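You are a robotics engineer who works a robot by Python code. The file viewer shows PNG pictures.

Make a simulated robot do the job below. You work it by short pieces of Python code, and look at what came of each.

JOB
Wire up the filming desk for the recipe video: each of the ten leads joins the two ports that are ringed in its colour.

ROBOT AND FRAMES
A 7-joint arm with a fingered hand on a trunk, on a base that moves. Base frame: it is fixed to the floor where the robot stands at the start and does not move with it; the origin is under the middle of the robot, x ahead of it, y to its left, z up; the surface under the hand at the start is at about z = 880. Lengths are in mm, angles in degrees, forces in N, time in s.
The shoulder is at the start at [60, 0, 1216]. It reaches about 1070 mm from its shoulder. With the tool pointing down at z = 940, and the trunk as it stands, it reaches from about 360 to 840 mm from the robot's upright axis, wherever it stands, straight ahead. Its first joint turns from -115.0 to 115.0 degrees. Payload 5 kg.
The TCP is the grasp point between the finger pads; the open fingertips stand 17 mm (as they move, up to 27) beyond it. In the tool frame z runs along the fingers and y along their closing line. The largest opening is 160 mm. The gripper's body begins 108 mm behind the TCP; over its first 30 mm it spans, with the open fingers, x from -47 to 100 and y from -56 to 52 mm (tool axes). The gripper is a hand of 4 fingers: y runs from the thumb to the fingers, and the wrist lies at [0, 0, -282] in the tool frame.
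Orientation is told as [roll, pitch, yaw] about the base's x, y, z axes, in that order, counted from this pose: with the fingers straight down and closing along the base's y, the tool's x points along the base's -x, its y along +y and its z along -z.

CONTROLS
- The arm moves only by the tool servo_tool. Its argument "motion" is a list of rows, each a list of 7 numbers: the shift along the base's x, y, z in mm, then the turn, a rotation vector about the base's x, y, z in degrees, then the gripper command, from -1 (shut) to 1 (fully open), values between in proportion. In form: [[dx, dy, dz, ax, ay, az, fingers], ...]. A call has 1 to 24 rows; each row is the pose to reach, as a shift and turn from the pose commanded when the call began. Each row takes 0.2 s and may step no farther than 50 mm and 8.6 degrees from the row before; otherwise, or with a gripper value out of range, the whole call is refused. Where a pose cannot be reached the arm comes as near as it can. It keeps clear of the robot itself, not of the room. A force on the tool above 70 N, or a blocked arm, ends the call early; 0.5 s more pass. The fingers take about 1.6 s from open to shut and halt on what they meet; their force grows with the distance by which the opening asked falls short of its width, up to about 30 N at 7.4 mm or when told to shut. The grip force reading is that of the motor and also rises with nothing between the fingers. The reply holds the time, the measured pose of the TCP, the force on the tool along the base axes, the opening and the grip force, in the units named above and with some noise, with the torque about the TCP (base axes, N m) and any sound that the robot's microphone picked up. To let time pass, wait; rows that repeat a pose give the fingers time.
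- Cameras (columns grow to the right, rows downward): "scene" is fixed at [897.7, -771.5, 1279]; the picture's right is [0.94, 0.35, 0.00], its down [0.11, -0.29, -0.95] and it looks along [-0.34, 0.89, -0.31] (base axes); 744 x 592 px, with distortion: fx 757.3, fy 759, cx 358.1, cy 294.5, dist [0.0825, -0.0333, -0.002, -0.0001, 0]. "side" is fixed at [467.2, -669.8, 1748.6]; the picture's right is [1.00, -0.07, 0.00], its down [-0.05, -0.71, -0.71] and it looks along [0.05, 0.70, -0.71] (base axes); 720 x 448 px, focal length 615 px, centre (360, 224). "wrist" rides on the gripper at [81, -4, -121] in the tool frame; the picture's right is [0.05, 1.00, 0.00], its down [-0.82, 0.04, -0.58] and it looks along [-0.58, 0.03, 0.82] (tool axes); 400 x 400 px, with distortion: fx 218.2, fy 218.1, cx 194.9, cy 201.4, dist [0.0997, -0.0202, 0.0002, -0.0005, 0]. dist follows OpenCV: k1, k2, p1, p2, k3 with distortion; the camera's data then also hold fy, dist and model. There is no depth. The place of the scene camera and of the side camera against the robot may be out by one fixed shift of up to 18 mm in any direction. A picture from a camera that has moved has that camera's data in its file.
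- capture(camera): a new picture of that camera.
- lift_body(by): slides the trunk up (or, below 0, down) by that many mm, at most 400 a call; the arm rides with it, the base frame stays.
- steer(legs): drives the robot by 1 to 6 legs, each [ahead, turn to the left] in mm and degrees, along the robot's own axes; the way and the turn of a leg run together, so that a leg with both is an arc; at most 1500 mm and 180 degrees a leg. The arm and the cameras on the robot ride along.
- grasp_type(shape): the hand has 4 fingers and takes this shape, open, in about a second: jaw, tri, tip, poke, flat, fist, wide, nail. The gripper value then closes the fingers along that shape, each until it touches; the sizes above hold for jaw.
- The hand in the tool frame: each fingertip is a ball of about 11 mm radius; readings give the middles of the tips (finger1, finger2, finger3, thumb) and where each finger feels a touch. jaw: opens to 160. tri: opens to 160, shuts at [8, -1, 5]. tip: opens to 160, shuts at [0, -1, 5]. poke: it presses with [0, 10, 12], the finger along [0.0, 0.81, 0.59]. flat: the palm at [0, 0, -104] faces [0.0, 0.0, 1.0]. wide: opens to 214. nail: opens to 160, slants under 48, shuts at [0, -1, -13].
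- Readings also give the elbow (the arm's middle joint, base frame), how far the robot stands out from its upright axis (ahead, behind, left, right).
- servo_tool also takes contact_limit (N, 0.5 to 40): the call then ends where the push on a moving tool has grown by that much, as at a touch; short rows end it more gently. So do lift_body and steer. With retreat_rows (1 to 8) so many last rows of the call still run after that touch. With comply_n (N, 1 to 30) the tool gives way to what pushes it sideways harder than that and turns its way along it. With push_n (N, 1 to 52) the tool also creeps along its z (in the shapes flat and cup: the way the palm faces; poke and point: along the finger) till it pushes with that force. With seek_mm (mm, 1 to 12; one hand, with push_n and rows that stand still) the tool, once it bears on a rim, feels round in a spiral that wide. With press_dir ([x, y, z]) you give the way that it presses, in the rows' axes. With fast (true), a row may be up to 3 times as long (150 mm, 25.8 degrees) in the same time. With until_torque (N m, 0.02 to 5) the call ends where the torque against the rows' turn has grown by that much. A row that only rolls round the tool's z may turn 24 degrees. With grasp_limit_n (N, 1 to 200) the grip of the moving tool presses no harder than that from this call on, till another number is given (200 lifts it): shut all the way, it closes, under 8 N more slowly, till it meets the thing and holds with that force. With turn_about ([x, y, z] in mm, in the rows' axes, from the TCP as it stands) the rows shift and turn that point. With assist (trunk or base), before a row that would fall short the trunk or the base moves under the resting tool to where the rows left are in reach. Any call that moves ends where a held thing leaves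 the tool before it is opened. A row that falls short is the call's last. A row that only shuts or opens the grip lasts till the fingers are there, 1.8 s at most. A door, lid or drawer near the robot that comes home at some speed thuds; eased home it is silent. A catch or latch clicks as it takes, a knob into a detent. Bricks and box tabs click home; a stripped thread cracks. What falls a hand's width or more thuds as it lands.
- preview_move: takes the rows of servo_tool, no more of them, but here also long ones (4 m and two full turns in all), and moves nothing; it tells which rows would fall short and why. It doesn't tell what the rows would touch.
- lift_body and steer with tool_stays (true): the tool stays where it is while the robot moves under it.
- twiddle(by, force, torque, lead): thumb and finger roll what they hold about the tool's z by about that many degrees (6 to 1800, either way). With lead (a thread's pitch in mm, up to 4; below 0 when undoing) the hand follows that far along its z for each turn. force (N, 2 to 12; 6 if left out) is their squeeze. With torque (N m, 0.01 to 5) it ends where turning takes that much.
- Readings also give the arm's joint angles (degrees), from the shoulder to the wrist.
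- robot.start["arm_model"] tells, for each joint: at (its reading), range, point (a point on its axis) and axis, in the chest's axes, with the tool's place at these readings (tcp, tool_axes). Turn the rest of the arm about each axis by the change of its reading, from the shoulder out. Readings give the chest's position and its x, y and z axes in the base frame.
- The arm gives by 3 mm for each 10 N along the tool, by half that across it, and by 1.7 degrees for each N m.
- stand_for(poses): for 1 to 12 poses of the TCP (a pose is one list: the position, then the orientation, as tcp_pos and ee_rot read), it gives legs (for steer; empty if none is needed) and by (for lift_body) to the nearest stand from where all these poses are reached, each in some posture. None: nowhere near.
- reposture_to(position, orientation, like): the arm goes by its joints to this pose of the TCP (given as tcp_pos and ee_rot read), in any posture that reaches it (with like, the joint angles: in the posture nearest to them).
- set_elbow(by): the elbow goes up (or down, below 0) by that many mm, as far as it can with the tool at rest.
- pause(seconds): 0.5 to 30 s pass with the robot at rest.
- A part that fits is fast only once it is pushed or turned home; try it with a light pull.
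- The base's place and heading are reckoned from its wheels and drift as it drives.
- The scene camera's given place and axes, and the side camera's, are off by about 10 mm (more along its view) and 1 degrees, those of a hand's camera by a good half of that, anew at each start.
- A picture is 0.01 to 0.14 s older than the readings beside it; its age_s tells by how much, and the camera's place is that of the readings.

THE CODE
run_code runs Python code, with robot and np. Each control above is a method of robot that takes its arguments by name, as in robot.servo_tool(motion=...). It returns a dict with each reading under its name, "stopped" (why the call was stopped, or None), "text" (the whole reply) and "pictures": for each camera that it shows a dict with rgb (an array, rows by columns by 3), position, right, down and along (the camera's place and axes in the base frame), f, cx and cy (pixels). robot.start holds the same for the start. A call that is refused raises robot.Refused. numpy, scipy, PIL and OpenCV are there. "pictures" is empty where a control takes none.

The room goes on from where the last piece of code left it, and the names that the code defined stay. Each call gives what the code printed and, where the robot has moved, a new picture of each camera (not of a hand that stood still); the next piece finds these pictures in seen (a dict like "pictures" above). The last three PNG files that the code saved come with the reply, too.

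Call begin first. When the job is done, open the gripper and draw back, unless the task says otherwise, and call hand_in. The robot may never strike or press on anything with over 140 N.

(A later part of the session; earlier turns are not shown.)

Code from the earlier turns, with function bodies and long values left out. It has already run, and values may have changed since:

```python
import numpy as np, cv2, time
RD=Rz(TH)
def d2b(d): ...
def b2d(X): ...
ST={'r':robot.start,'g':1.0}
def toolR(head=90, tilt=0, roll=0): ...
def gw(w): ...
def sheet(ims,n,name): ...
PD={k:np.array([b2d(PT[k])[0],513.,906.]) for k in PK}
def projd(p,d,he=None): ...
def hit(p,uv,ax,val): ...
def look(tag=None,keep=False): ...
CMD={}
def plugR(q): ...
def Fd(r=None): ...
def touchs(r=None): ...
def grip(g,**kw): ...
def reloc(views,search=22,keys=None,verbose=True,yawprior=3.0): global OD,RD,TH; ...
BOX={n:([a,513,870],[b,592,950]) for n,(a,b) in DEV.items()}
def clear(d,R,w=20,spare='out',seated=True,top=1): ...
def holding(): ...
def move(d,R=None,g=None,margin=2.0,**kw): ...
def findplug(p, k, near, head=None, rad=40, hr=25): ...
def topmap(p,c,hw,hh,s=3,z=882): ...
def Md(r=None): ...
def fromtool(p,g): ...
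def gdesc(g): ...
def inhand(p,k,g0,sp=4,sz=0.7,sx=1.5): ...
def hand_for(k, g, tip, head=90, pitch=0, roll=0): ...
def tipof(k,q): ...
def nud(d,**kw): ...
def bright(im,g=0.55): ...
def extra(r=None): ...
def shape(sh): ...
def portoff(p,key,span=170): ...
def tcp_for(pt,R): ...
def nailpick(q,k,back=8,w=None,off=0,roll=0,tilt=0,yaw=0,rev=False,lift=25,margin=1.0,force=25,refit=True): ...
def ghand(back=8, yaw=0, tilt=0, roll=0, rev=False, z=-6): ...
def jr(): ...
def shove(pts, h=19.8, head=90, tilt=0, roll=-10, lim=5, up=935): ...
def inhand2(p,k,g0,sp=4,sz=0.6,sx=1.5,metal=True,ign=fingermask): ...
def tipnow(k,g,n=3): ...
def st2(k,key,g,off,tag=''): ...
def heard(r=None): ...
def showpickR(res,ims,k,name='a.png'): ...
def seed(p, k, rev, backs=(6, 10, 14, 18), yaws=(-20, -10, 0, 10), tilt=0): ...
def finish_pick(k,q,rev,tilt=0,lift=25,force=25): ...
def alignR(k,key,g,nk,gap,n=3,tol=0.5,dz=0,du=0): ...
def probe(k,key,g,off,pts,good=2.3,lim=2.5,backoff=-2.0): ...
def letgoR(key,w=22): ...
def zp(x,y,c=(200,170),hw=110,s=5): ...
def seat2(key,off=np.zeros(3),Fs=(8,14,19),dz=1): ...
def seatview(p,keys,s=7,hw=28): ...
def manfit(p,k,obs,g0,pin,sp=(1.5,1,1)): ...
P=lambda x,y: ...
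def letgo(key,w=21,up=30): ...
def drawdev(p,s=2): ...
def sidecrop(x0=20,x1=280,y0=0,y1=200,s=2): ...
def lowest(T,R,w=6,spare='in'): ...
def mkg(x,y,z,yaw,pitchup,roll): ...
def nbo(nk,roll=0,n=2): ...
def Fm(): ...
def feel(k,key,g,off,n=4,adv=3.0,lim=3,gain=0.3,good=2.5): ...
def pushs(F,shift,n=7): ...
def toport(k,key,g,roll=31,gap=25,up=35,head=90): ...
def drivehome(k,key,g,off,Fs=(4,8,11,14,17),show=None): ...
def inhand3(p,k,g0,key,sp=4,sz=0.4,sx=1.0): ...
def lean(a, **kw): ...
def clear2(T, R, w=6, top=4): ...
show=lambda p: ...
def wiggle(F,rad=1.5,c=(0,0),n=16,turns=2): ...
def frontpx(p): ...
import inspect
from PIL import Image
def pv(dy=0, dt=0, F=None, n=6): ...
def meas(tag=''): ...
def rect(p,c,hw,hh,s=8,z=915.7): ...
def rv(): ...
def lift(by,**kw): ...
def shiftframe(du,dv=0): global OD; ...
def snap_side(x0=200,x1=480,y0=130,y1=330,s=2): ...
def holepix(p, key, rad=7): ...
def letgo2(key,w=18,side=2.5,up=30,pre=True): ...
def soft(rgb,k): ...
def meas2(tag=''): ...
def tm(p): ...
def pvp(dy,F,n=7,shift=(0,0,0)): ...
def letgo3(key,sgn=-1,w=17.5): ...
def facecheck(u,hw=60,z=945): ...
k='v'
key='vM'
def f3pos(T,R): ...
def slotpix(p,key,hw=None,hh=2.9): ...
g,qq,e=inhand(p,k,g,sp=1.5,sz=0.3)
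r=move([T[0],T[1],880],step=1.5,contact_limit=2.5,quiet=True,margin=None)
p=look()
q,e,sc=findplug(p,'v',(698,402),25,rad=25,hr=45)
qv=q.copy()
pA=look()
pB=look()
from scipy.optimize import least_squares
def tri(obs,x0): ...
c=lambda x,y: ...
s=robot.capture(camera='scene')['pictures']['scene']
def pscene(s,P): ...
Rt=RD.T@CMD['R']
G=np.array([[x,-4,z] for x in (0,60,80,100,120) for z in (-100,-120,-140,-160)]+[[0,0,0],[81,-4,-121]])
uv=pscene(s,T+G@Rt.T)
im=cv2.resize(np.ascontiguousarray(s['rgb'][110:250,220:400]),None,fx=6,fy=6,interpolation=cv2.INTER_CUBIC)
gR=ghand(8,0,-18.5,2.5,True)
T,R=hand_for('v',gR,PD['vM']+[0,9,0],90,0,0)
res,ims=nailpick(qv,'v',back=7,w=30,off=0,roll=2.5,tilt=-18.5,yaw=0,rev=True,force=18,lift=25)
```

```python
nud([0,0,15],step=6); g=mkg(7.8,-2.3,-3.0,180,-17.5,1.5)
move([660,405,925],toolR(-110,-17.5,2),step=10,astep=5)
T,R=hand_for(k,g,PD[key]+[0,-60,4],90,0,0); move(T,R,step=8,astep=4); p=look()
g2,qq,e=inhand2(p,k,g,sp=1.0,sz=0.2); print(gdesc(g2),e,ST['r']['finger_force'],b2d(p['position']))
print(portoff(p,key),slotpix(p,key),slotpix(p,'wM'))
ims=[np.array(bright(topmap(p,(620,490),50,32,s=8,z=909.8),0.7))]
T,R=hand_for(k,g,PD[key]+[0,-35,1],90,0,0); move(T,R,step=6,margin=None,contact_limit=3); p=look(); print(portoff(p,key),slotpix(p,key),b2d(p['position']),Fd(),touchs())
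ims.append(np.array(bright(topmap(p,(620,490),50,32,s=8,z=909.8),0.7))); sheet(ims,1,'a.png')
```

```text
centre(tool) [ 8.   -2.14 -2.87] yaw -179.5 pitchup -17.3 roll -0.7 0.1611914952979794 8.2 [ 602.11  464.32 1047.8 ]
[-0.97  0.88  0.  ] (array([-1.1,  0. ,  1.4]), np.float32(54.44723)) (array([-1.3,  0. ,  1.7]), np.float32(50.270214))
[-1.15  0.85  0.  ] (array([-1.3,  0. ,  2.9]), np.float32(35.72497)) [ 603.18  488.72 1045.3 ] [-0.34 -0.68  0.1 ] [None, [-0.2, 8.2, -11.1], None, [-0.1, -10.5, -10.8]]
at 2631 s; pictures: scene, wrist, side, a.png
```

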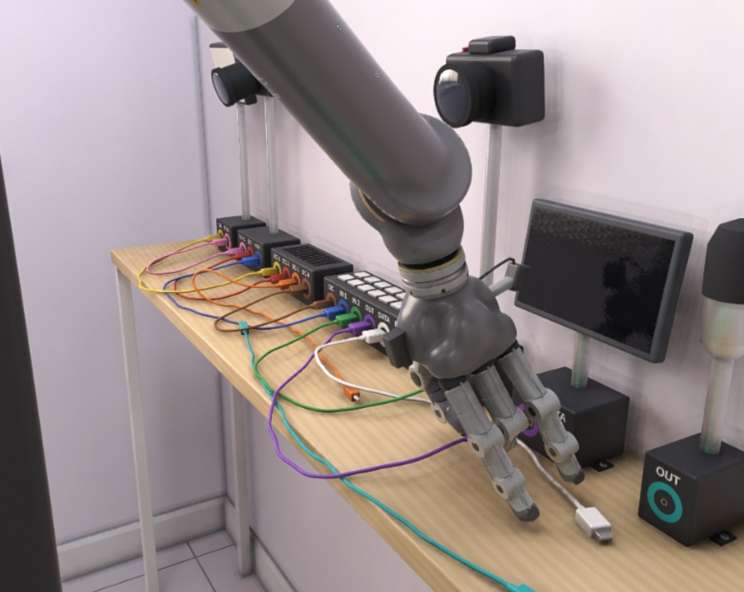

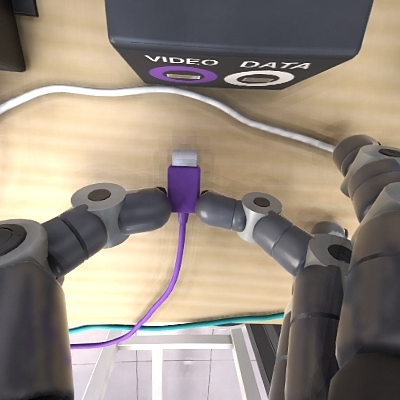

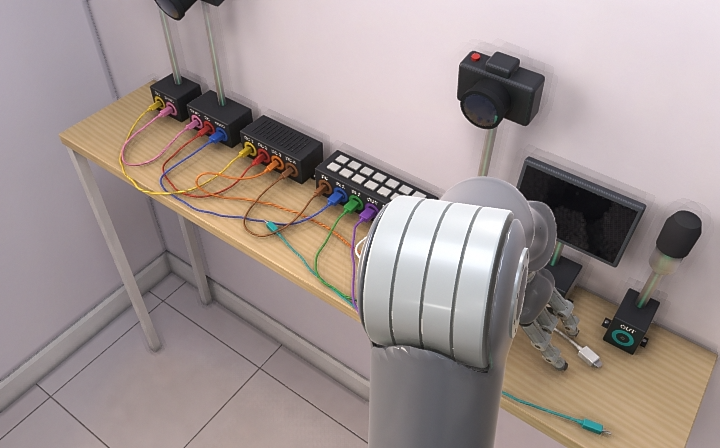

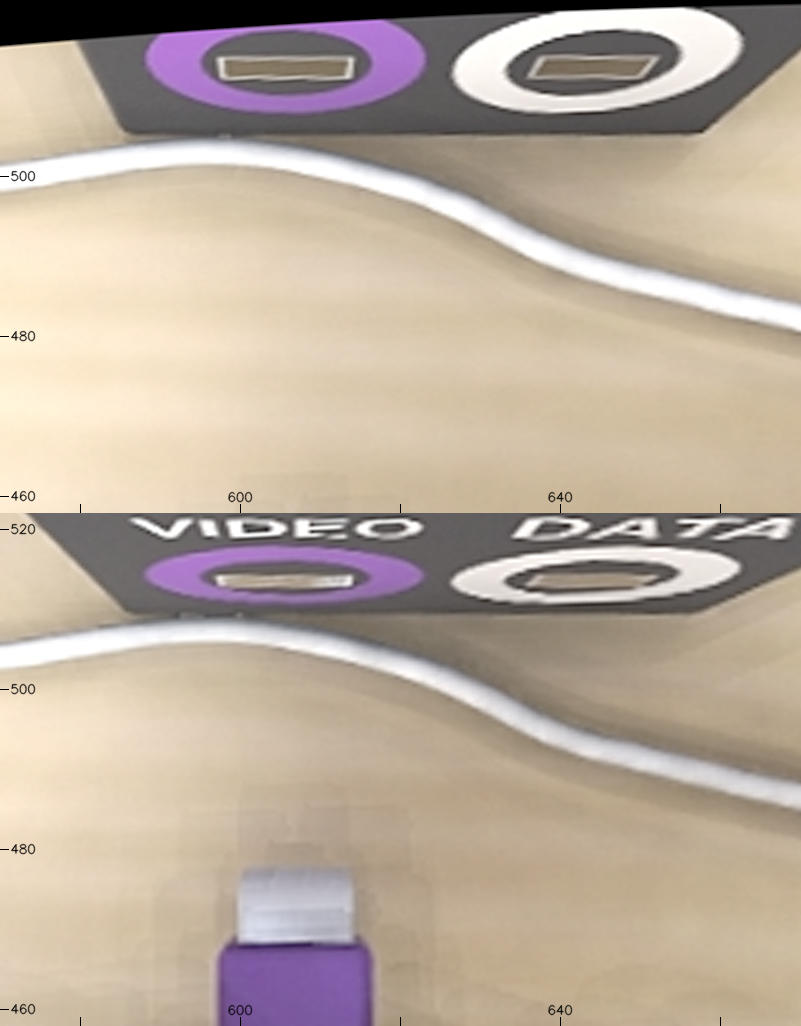

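```python
g=mkg(8.0,-2.15,-2.9,-179.6,-17.4,0.3); off=np.array([-1.2,0.6,0])
T,R=hand_for(k,g,PD[key]+off+[0,-14,0.5],90,0,0); r=move(T,R,step=4,margin=None,contact_limit=2.5); print(Fd(),touchs())
p=look(); ims=[np.array(bright(topmap(p,(615,497),36,22,s=8,z=909.8),0.7))]; print(tipof(k,fromtool(p,g))-PD[key]-off)
t=tipnow(k,g,1)-PD[key]-off; r=nud([-t[0],-3.5-t[1],0.5-t[2]],step=2,contact_limit=2.5); print(r['stopped'],Fd(),touchs())
if not r['stopped']:
    t=probe(k,key,g,off,[(0,0.5),(0,2.0),(0,-1.0)],good=1.3,lim=2.5); print(t)
p=look(); ims.append(np.array(bright(topmap(p,(615,497),36,22,s=8,z=909.8),0.7))); sheet(ims,2,'a.png')
```

```text
[ 0.45  0.24 -0.5 ] [None, [-0.3, 7.8, -11.2], None, [-0.9, -10.7, -10.8]]
[  1.02 -14.7    0.36]
None [-0.62  0.27  0.7 ] [None, [0.3, 8.3, -11.3], None, [-1.9, -10.2, -11.8]]
  creep -> [ 0.25  1.65 -0.28] stopped F [-0.44 -1.03  1.  ] M [ 0.01 -0.01  0.06] [1, 3] 11.7
[ 0.25  1.65 -0.28]
at 2637 s; pictures: scene, wrist, side, a.png
```

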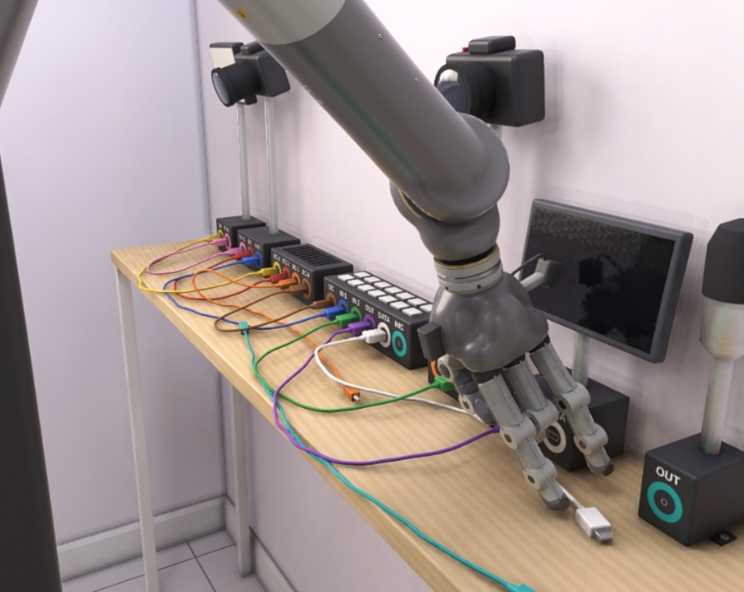

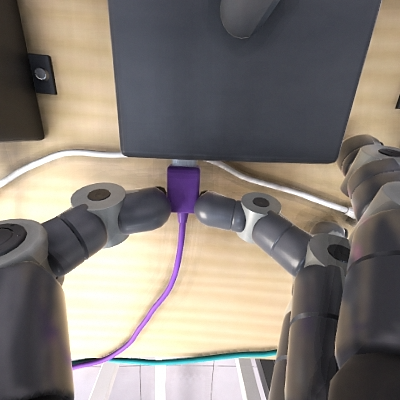

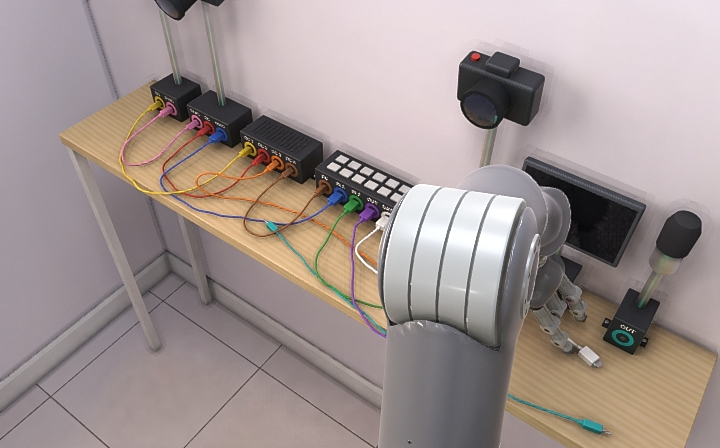

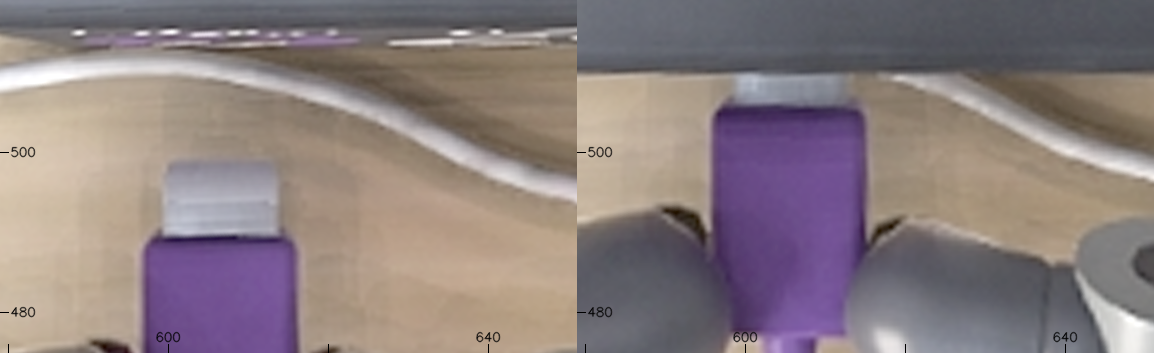

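```python
tm2=lambda p: np.array(bright(topmap(p,(PD[key][0],492),24,22,s=7,z=915.5),0.7))
hh,ims=drivehome(k,key,g,off,Fs=(3,5,8),show=tm2); sheet(ims,3,'a.png'); print(hh)
```

```text
3 tip [ 0.35  2.55 -0.32] F [-0.59 -2.72  0.1 ] M [ 0.05 -0.01  0.  ] [1, 3] w 11.9 17.0 []
  5 tip [ 0.16  3.28 -0.22] F [ 0.67 -4.53 -0.1 ] M [0.05 0.   0.02] [1, 3] w 11.9 17.9 []
  8 tip [-0.36  4.57  0.49] F [ 0.4  -7.63  1.2 ] M [ 0.03 -0.    0.  ] [1, 3] w 11.7 18.3 []
False
at 2642 s; pictures: scene, wrist, side, a.png
```

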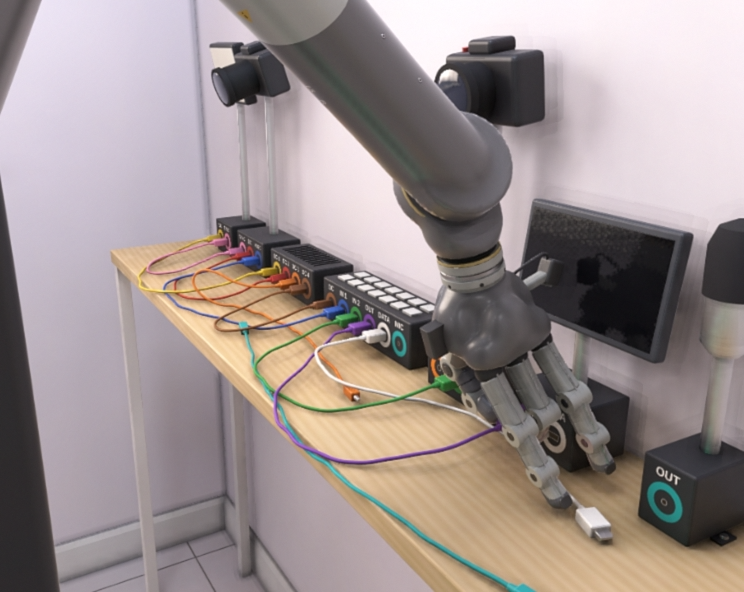

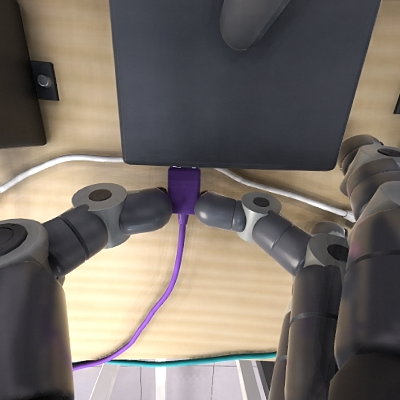

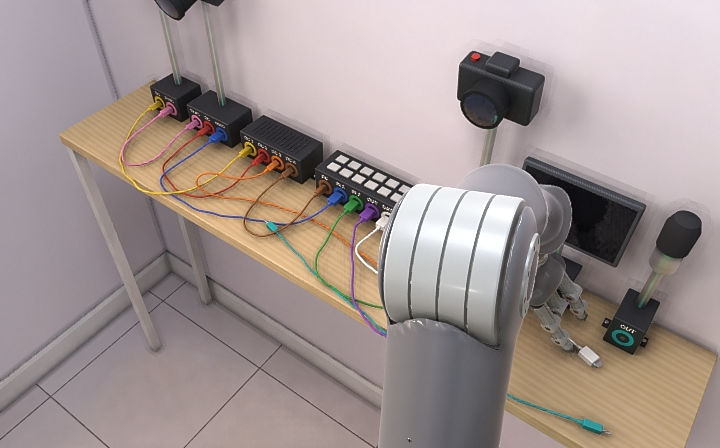

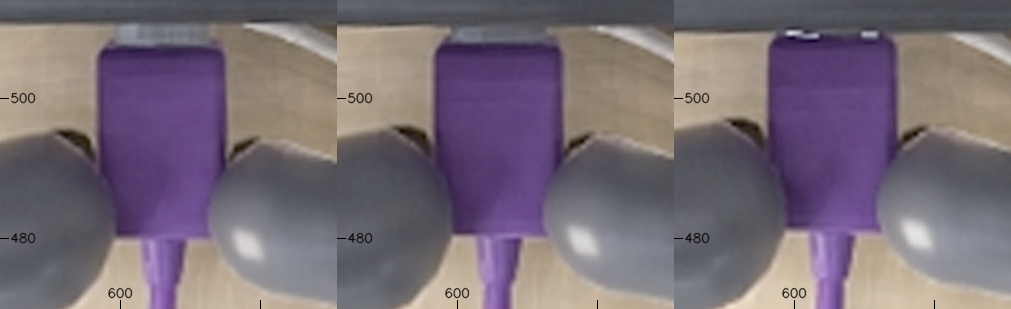

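```python
grip(-1,grasp_limit_n=22)
ims=[]
for F in (11,13.5,16,18):
    hh,im=drivehome(k,key,g,off,Fs=(F,),show=tm2); ims+=im
    if hh or abs(Md()[0])>0.35 or not holding(): break
sheet(ims,4,'a.png'); print(hh)
```

```text
11 tip [-0.25  8.28  1.54] F [-0.43 -5.71  0.4 ] M [ 0.07 -0.02 -0.02] [1, 3] w 11.5 22.2 []
  13.5 tip [ 0.29 10.21  0.32] F [  0.61 -13.33   1.6 ] M [0.09 0.01 0.03] [1, 3] w 11.4 22.1 ['heard: snap']
True
at 2646 s; pictures: scene, wrist, side, a.png
```

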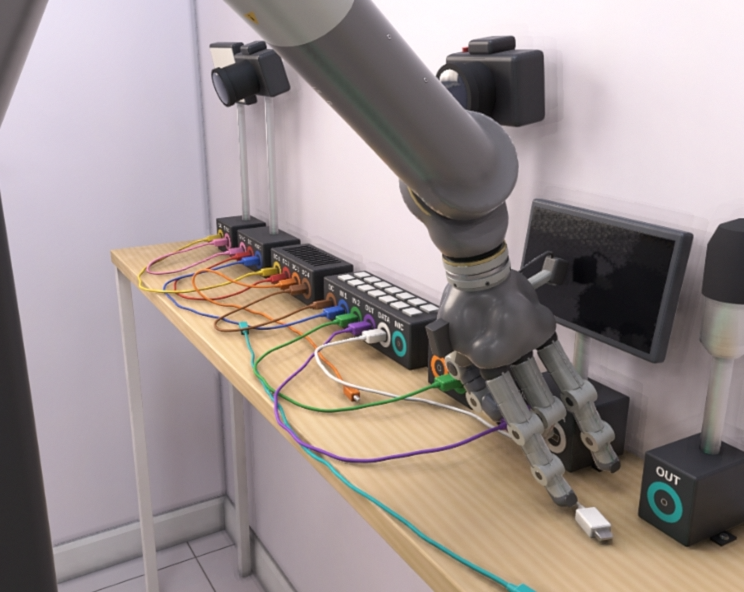

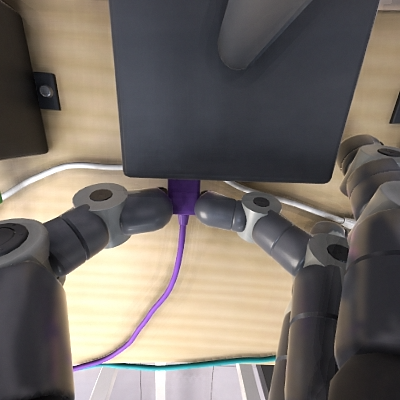

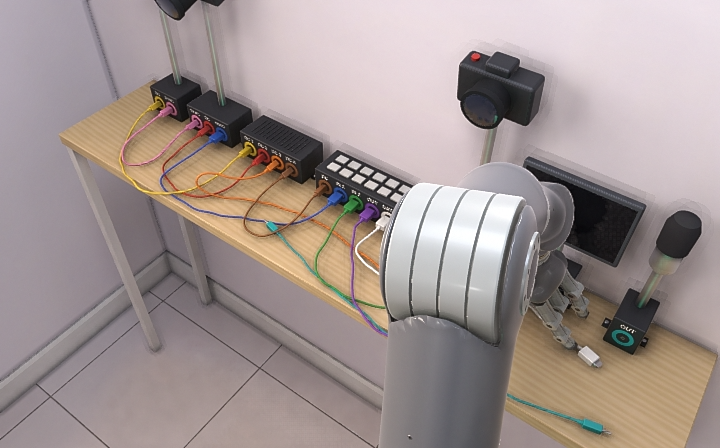

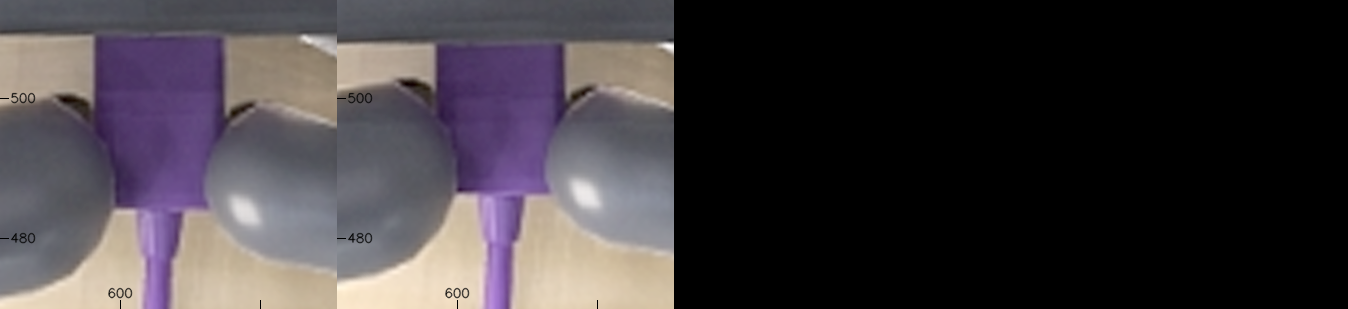

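```python
letgo2(key,w=27,side=0,up=35)
move([615,428,950],toolR(-90,-8,0),margin=None); p=look(); Image.fromarray(np.array(bright(topmap(p,(625,497),45,22,s=8,z=915.7),0.7))).save('b.png')
move([690,405,965],toolR(-90,-5,0)); move([730,420,965],toolR(-150,-10,0)); p=look(); print(jr())
q,e,sc=findplug(p,'w',(742,467),-16,rad=15,hr=20); print(q,e,sc); qw=q.copy()
Image.fromarray(topmap(p,(730,450),90,70,s=4)).save('a.png')
for yaw in (0,8,14,20):
  for back in (4,8):
    R=toolR(q[3]+yaw+180,-13,2.5); T=tcp_for(q[:3]+plugR(q)@[-back,0,0],R); print(yaw,back,clear(T,R,32,'out',top=3))
```

```text
eased [ 0.45 -1.32  1.1 ]
None [-0.66 -0.3   0.2 ] 26.8 []
[ 0.17  0.27 -0.3 ] None
[0.38 0.32 1.4 ] []
([150.0, -320.0], [50.3, 17.5, -41.2, 111.2, -12.7, 59.6, 134.6])
[743.31 467.92 885.45 -18.38   0.     0.  ] 0.24108008915348803 0.81582487
0 4 [(-13.4, 'thumb', 'mic'), (-2.9, 'palm', 'michead'), (4.4, 'palm', 'screen0')]
0 8 [(-9.6, 'thumb', 'mic'), (-1.0, 'palm', 'michead'), (3.1, 'palm', 'screen0')]
8 4 [(-6.3, 'thumb', 'mic'), (0.9, 'palm', 'michead'), (8.1, 'palm', 'screen0')]
8 8 [(-2.5, 'thumb', 'mic'), (2.7, 'palm', 'michead'), (6.8, 'palm', 'screen0')]
14 4 [(-0.8, 'thumb', 'mic'), (3.7, 'palm', 'michead'), (11.0, 'palm', 'screen0')]
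14 8 [(3.0, 'thumb', 'mic'), (5.3, 'palm', 'michead'), (9.7, 'palm', 'screen0')]
20 4 [(4.6, 'thumb', 'mic'), (6.3, 'palm', 'michead'), (14.0, 'palm', 'screen0')]
20 8 [(7.9, 'palm', 'michead'), (8.4, 'thumb', 'mic'), (12.7, 'palm', 'screen0')]
at 2656 s; pictures: scene, wrist, side, b.png, a.png
```

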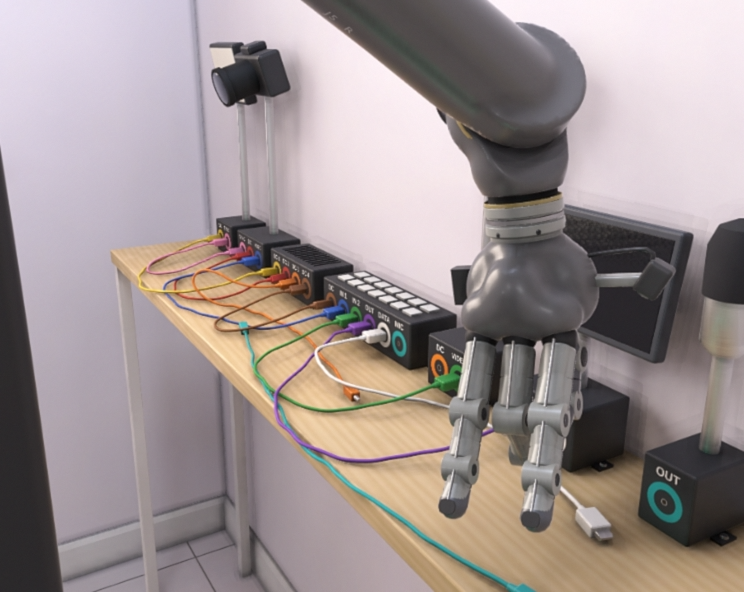

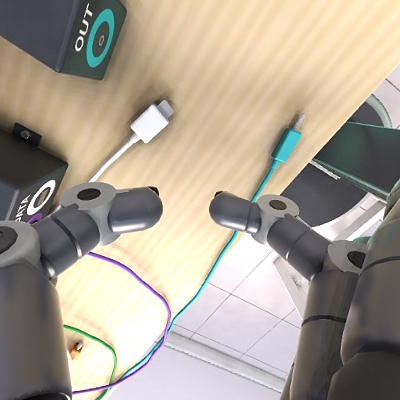

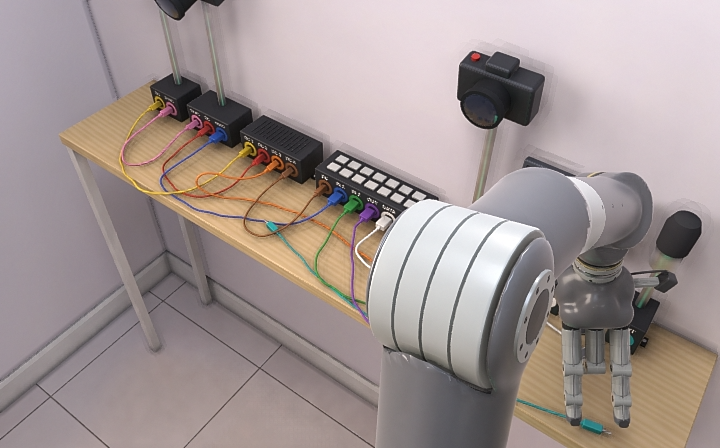

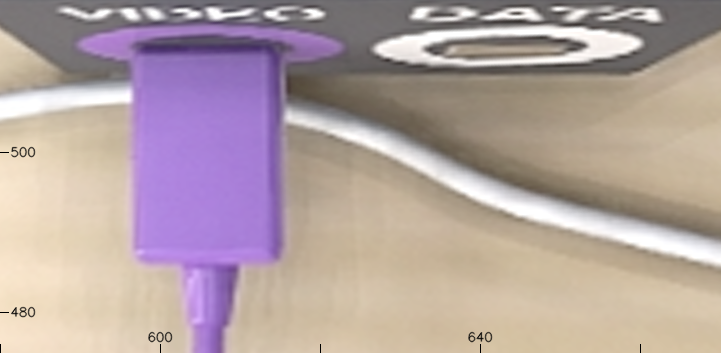

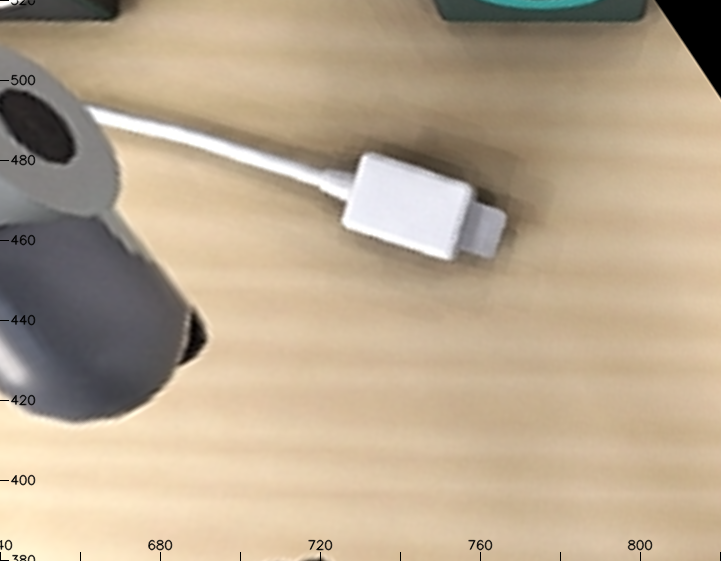

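```python
k='w'; key='wM'
R=toolR(qw[3]+22+180,-13,2.5); T=tcp_for(qw[:3]+plugR(qw)@[-7,0,0],R); print(clear(T,R,36,'out',top=3))
grip(gw(36)); move([730,425,950],R); print(jr())
res,ims=nailpick(qw,'w',back=7,w=36,off=0,roll=2.5,tilt=-13,yaw=22,rev=True,force=18,lift=18)
showpickR(res,ims,'w'); print(ST['r']['finger_force'])
```

```text
[(8.3, 'palm', 'michead'), (9.1, 'thumb', 'mic'), (14.1, 'palm', 'screen0')]
([120.0, -350.0], [46.8, 26.9, -46.5, 104.8, -11.5, 68.8, 155.0])
Traceback (most recent call last):
  File "code354", line 4, in <module>
    res,ims=nailpick(qw,'w',back=7,w=36,off=0,roll=2.5,tilt=-13,yaw=22,rev=True,force=18,lift=18)
            ~~~~~~~~^^^^^^^^^^^^^^^^^^^^^^^^^^^^^^^^^^^^^^^^^^^^^^^^^^^^^^^^^^^^^^^^^^^^^^^^^^^^^
  File "code33", line 43, in move
    if c[0]<min(margin,st-0.3): raise Clash((round(t,2),c))
                                ^^^^^^^^^^^^^^^^^^^^^^^^^^^
Clash: (np.float64(1.0), (-7.0, 'thumb', 'screen0'))
at 2658 s; pictures: scene, wrist, side
```

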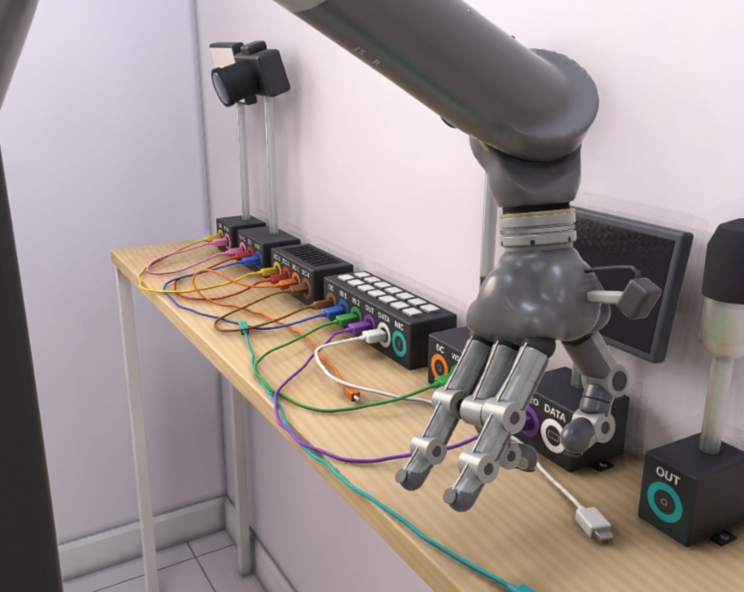

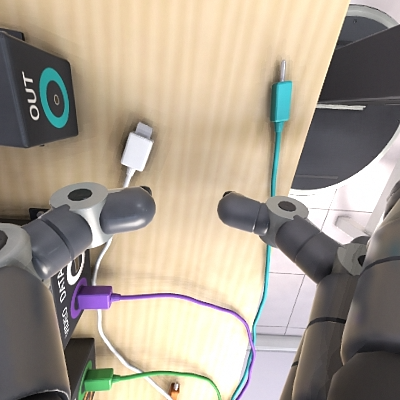

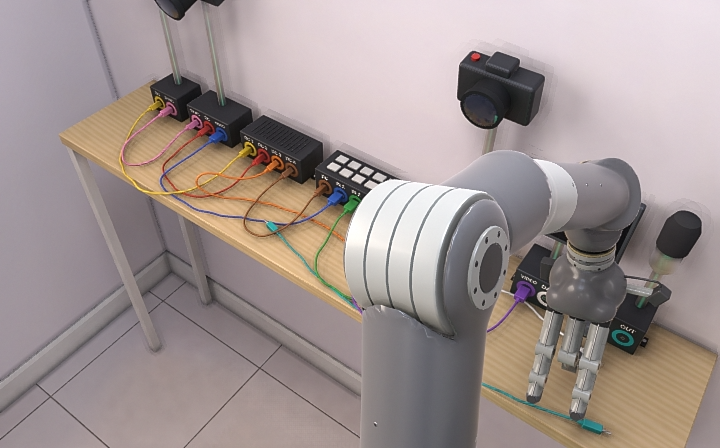

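```python
src=inspect.getsource(nailpick).replace("refit=True,cmd=None):","refit=True,cmd=None,hov=930):").replace("max(cur()[2],930)","max(cur()[2],hov)")
exec(src,globals())
for z in (930,920,912,900): print(z,clear([T[0],T[1],z],R,36,'out',top=2))
move([730,425,912],R)
res,ims=nailpick(qw,'w',back=7,w=36,off=0,roll=2.5,tilt=-13,yaw=22,rev=True,force=18,lift=15,hov=912)
showpickR(res,ims,'w'); print(ST['r']['finger_force'])
```

```text
930 [(1.6, 'thumb', 'screen0'), (8.3, 'palm', 'michead')]
920 [(8.3, 'palm', 'michead'), (8.7, 'thumb', 'screen0')]
912 [(8.3, 'palm', 'michead'), (9.1, 'thumb', 'mic')]
900 [(8.3, 'palm', 'michead'), (9.1, 'thumb', 'mic')]
refit [ 0.32 -0.46] 0.5 0.27
down [739.71 469.59 880.6 ] F [-0.45 -0.24  4.2 ] tips [25.78 13.37 14.57 13.13] [None, None, None, -25.3]
shut 14.7 17.7 [[32.7, 114.3, 1.6], [3.4, 6.9, -9.4], [-32.4, 116.1, 0.1], [-2.0, -12.9, -12.0]]
on desk: centre(tool) [ 8.54 -1.7  -2.74] yaw 173.9 pitchup -13.0 roll 1.9 0.27
lifted : centre(tool) [10.7  -1.63 -7.01] yaw 173.4 pitchup -12.3 roll 14.1 0.31 w 12.9 [None, [2.0, 7.1, -8.9], None, [-1.7, -12.2, -11.8]]
17.5
at 2670 s; pictures: scene, wrist, side, a.png
```

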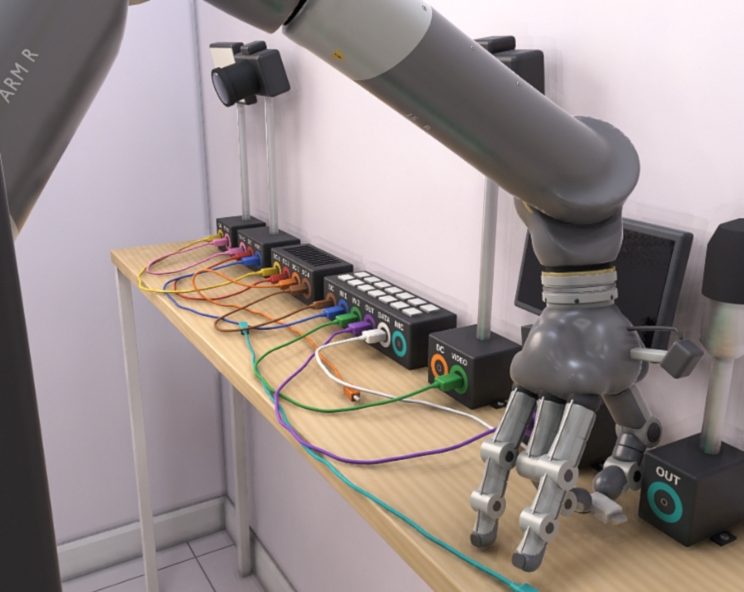

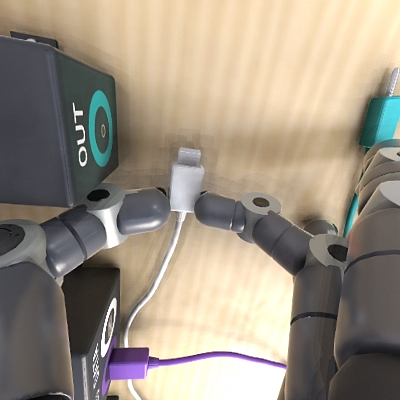

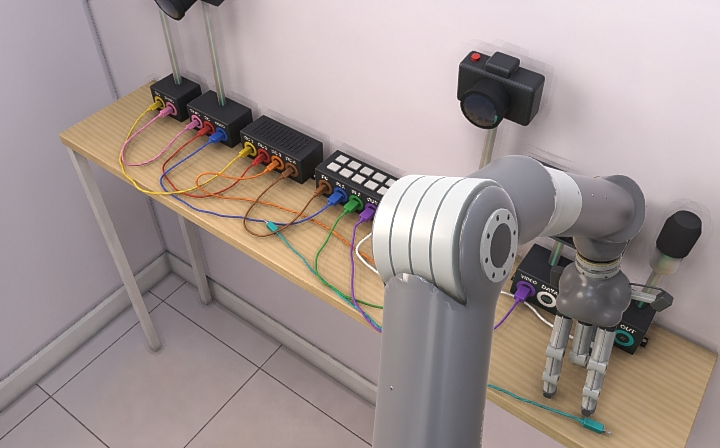

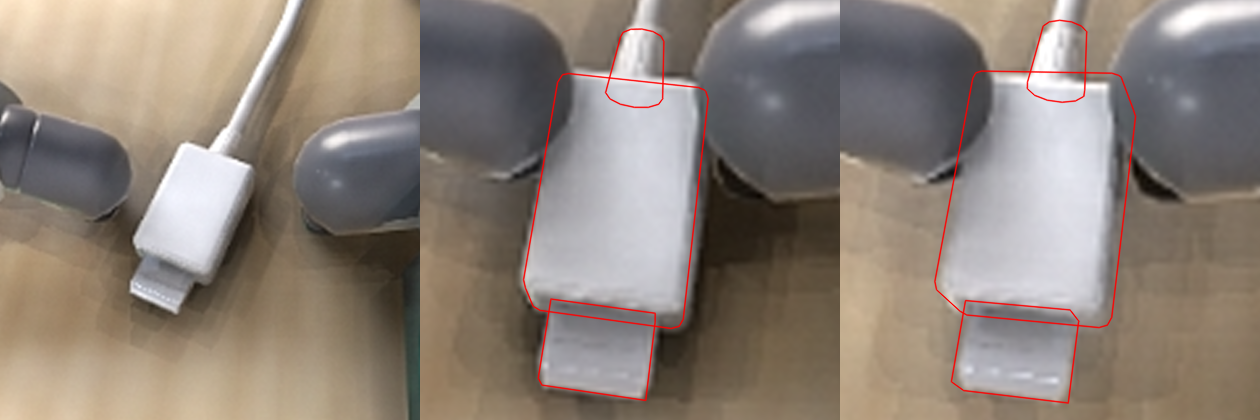

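```python
g=res[0]
nud([0,-8,12],step=4); r=move([738,405,910],step=6,contact_limit=2); print(Fd())
r=move([745,400,915],toolR(-155,-10,8),step=6,astep=4); print(Fd())
def sc_crop(x0=290,x1=640,y0=320,y1=560,s=2):
    a=robot.capture(camera='scene')['pictures']['scene']['rgb']; return cv2.resize(np.ascontiguousarray(a[y0:y1,x0:x1]),None,fx=s,fy=s,interpolation=cv2.INTER_CUBIC)
ims=[sc_crop()]
r=move([785,398,915],step=4,contact_limit=1.5); print(r['stopped'],Fm(),holding()); ims.append(sc_crop())
sheet(ims,2,'a.png')
```

```text
[-0.08  0.72 -0.5 ]
[-0.66 -0.3   0.6 ]
None [ 0.64  0.01 -1.  ] True
at 2678 s; pictures: scene, wrist, side, a.png
```

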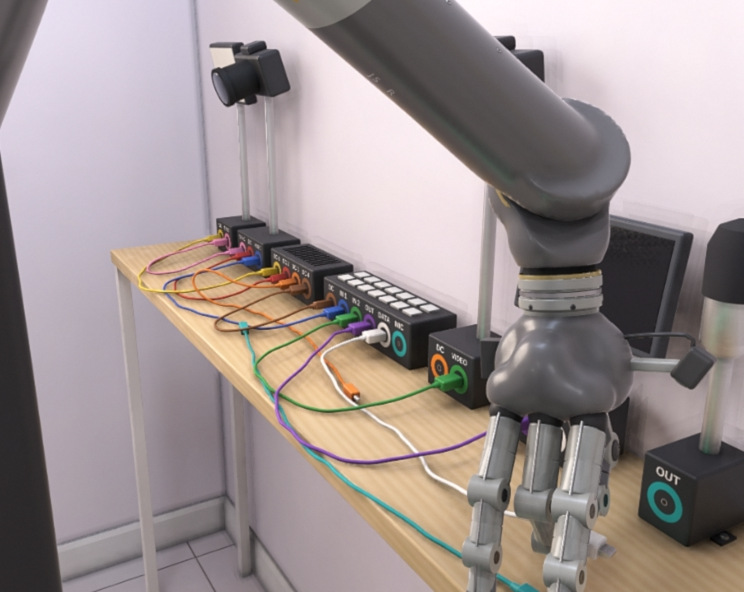

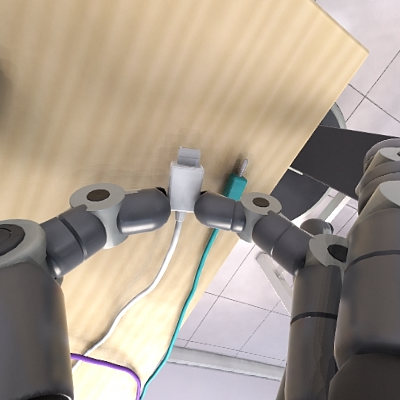

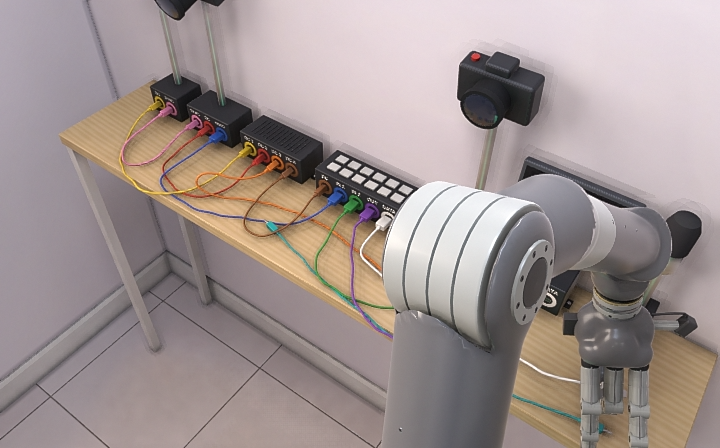

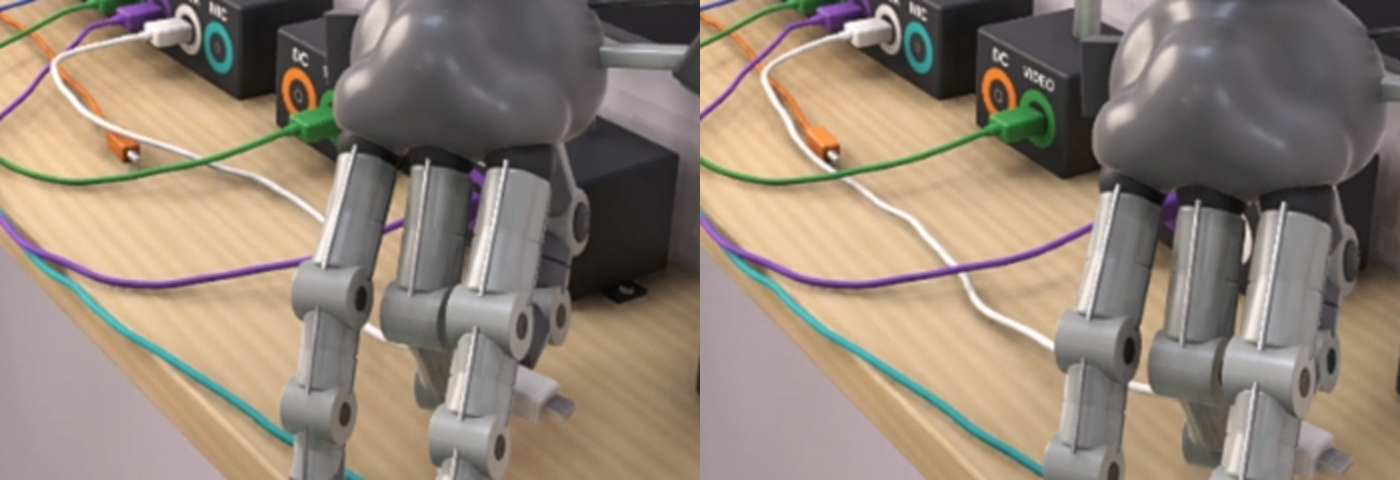

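```python
R=toolR(-112,-10,8); T=tcp_for([730,402,912],R); move(T,R,step=6,astep=4)
p=look(); g2,qq,e=inhand2(p,k,g,sp=2,sz=0.4); print(gdesc(g2),e,qq)
r=move([T[0],T[1],878],step=1.5,contact_limit=2.5,quiet=True,margin=None); print(b2d(r['tcp_pos']),Fd(),touchs(),fromtool(look(),g2))
grip(gw(31),grasp_limit_n=200); nud([0,-3,32],step=8); print(extra())
move([725,385,970],toolR(-90,0,0)); move([725,380,975],toolR(0,0,0)); move([725,395,975],toolR(90,0,0),g=gw(100)); p=look(); reloc(p,search=6); q,e,sc=findplug(p,'w',(735,410),55,rad=25,hr=45); print(q,e,sc); qw=q.copy()
Image.fromarray(topmap(p,(700,415),130,100,s=3)).save('a.png')
```

```text
centre(tool) [10.07 -1.82 -5.41] yaw 174.0 pitchup -12.8 roll 6.9 0.2026522099359607 [733.68 411.61 911.54  61.75  -1.79  -0.09]
[731.8  401.22 884.8 ] [-0.92  0.01  1.2 ] [None, [1.4, 6.6, -9.1], [-32.2, 93.4, 13.4], [-2.4, -11.3, -12.5]] [732.05 410.93 891.51  61.61  -1.97  -0.31]
[]
reloc [ 0.14 -0.32  0.19] ['vM', 'wM', 'tM'] rms 0.47 base [795.95 -72.08 182.  ]
[747.32 412.1  885.45  52.3    0.     0.  ] 0.15815598263571073 0.8006067
at 2695 s; pictures: scene, wrist, side, a.png
```

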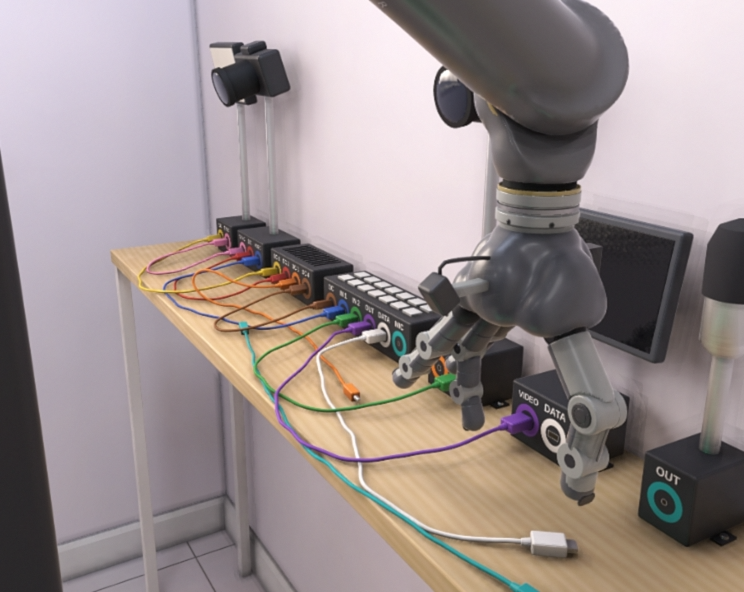

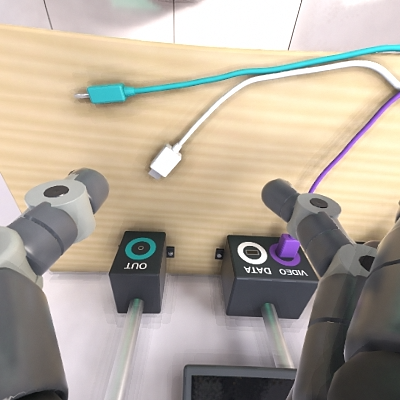

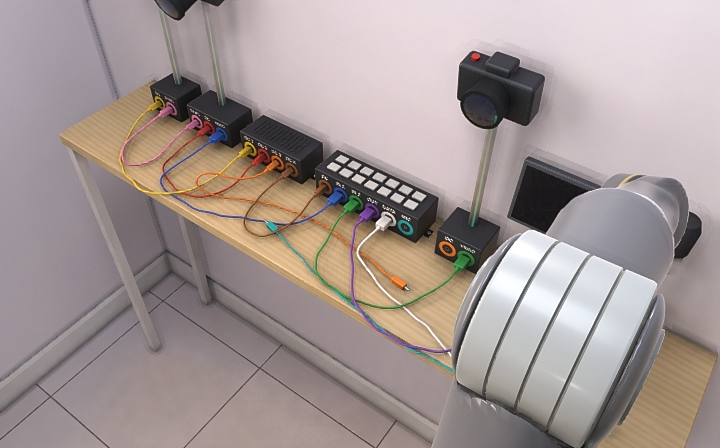

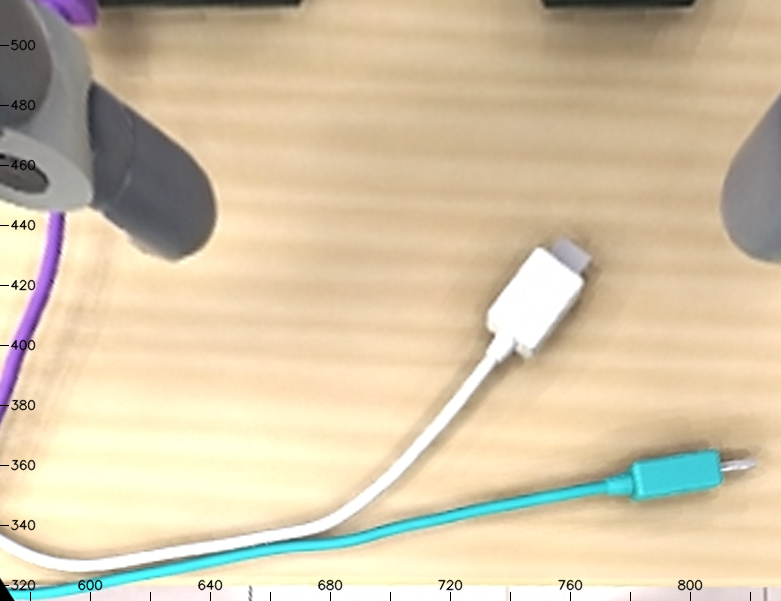

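```python
for dl in (8,11,14):
  gt=ghand(9,dl,13,2.3,False,z=-4)
  for dep in (5,8):
    T,R=hand_for('w',gt,PD['wM']+[0,dep,0],92,0,1.5); print(dl,dep,clear2(T,R,13,top=3))
shove([(791,381),(791,370),(791,357)],h=19.8,head=90,tilt=0,roll=-10)
shape('nail'); move([745,395,975],toolR(90,0,0),g=gw(100)); p=look(); q,e,sc=findplug(p,'w',(747,412),52,rad=15,hr=20); print(q,e,sc); qw=q.copy(); print(findplug(p,'t',(796,345),0,rad=25,hr=30))
Image.fromarray(topmap(p,(740,405),110,90,s=3)).save('a.png')
```

```text
8 5 [(-0.2, 'finger', 'plugvM'), (1.7, 'finger', 'srvM'), (10.7, 'f1', 'desk')]
8 8 [(-1.5, 'finger', 'plugvM'), (1.7, 'finger', 'srvM'), (9.6, 'thumb', 'mon')]
11 5 [(0.7, 'finger', 'plugvM'), (1.9, 'finger', 'srvM'), (10.6, 'f1', 'desk')]
11 8 [(-0.8, 'finger', 'plugvM'), (1.9, 'finger', 'srvM'), (8.2, 'thumb', 'mon')]
14 5 [(1.7, 'finger', 'plugvM'), (2.3, 'finger', 'srvM'), (9.7, 'thumb', 'mon')]
14 8 [(0.0, 'finger', 'plugvM'), (2.1, 'finger', 'srvM'), (6.8, 'thumb', 'mon')]
down: ball [791.16 381.66  21.35] False
    [791.44 371.48  20.65] [-0.1  -0.35 -0.7 ] None
    [790.36 359.65  19.95] [-0.24 -0.33  0.5 ] None
SHORT 4.8 0.6
[747.46 412.78 885.45  52.11   0.     0.  ] 0.1746528398565105 0.7884139
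(array([795.22, 342.9 , 885.7 ,   7.08,   0.  ,   0.  ]), 0.14640114922553257, np.float32(0.9347233))
at 2707 s; pictures: scene, wrist, side, a.png
```

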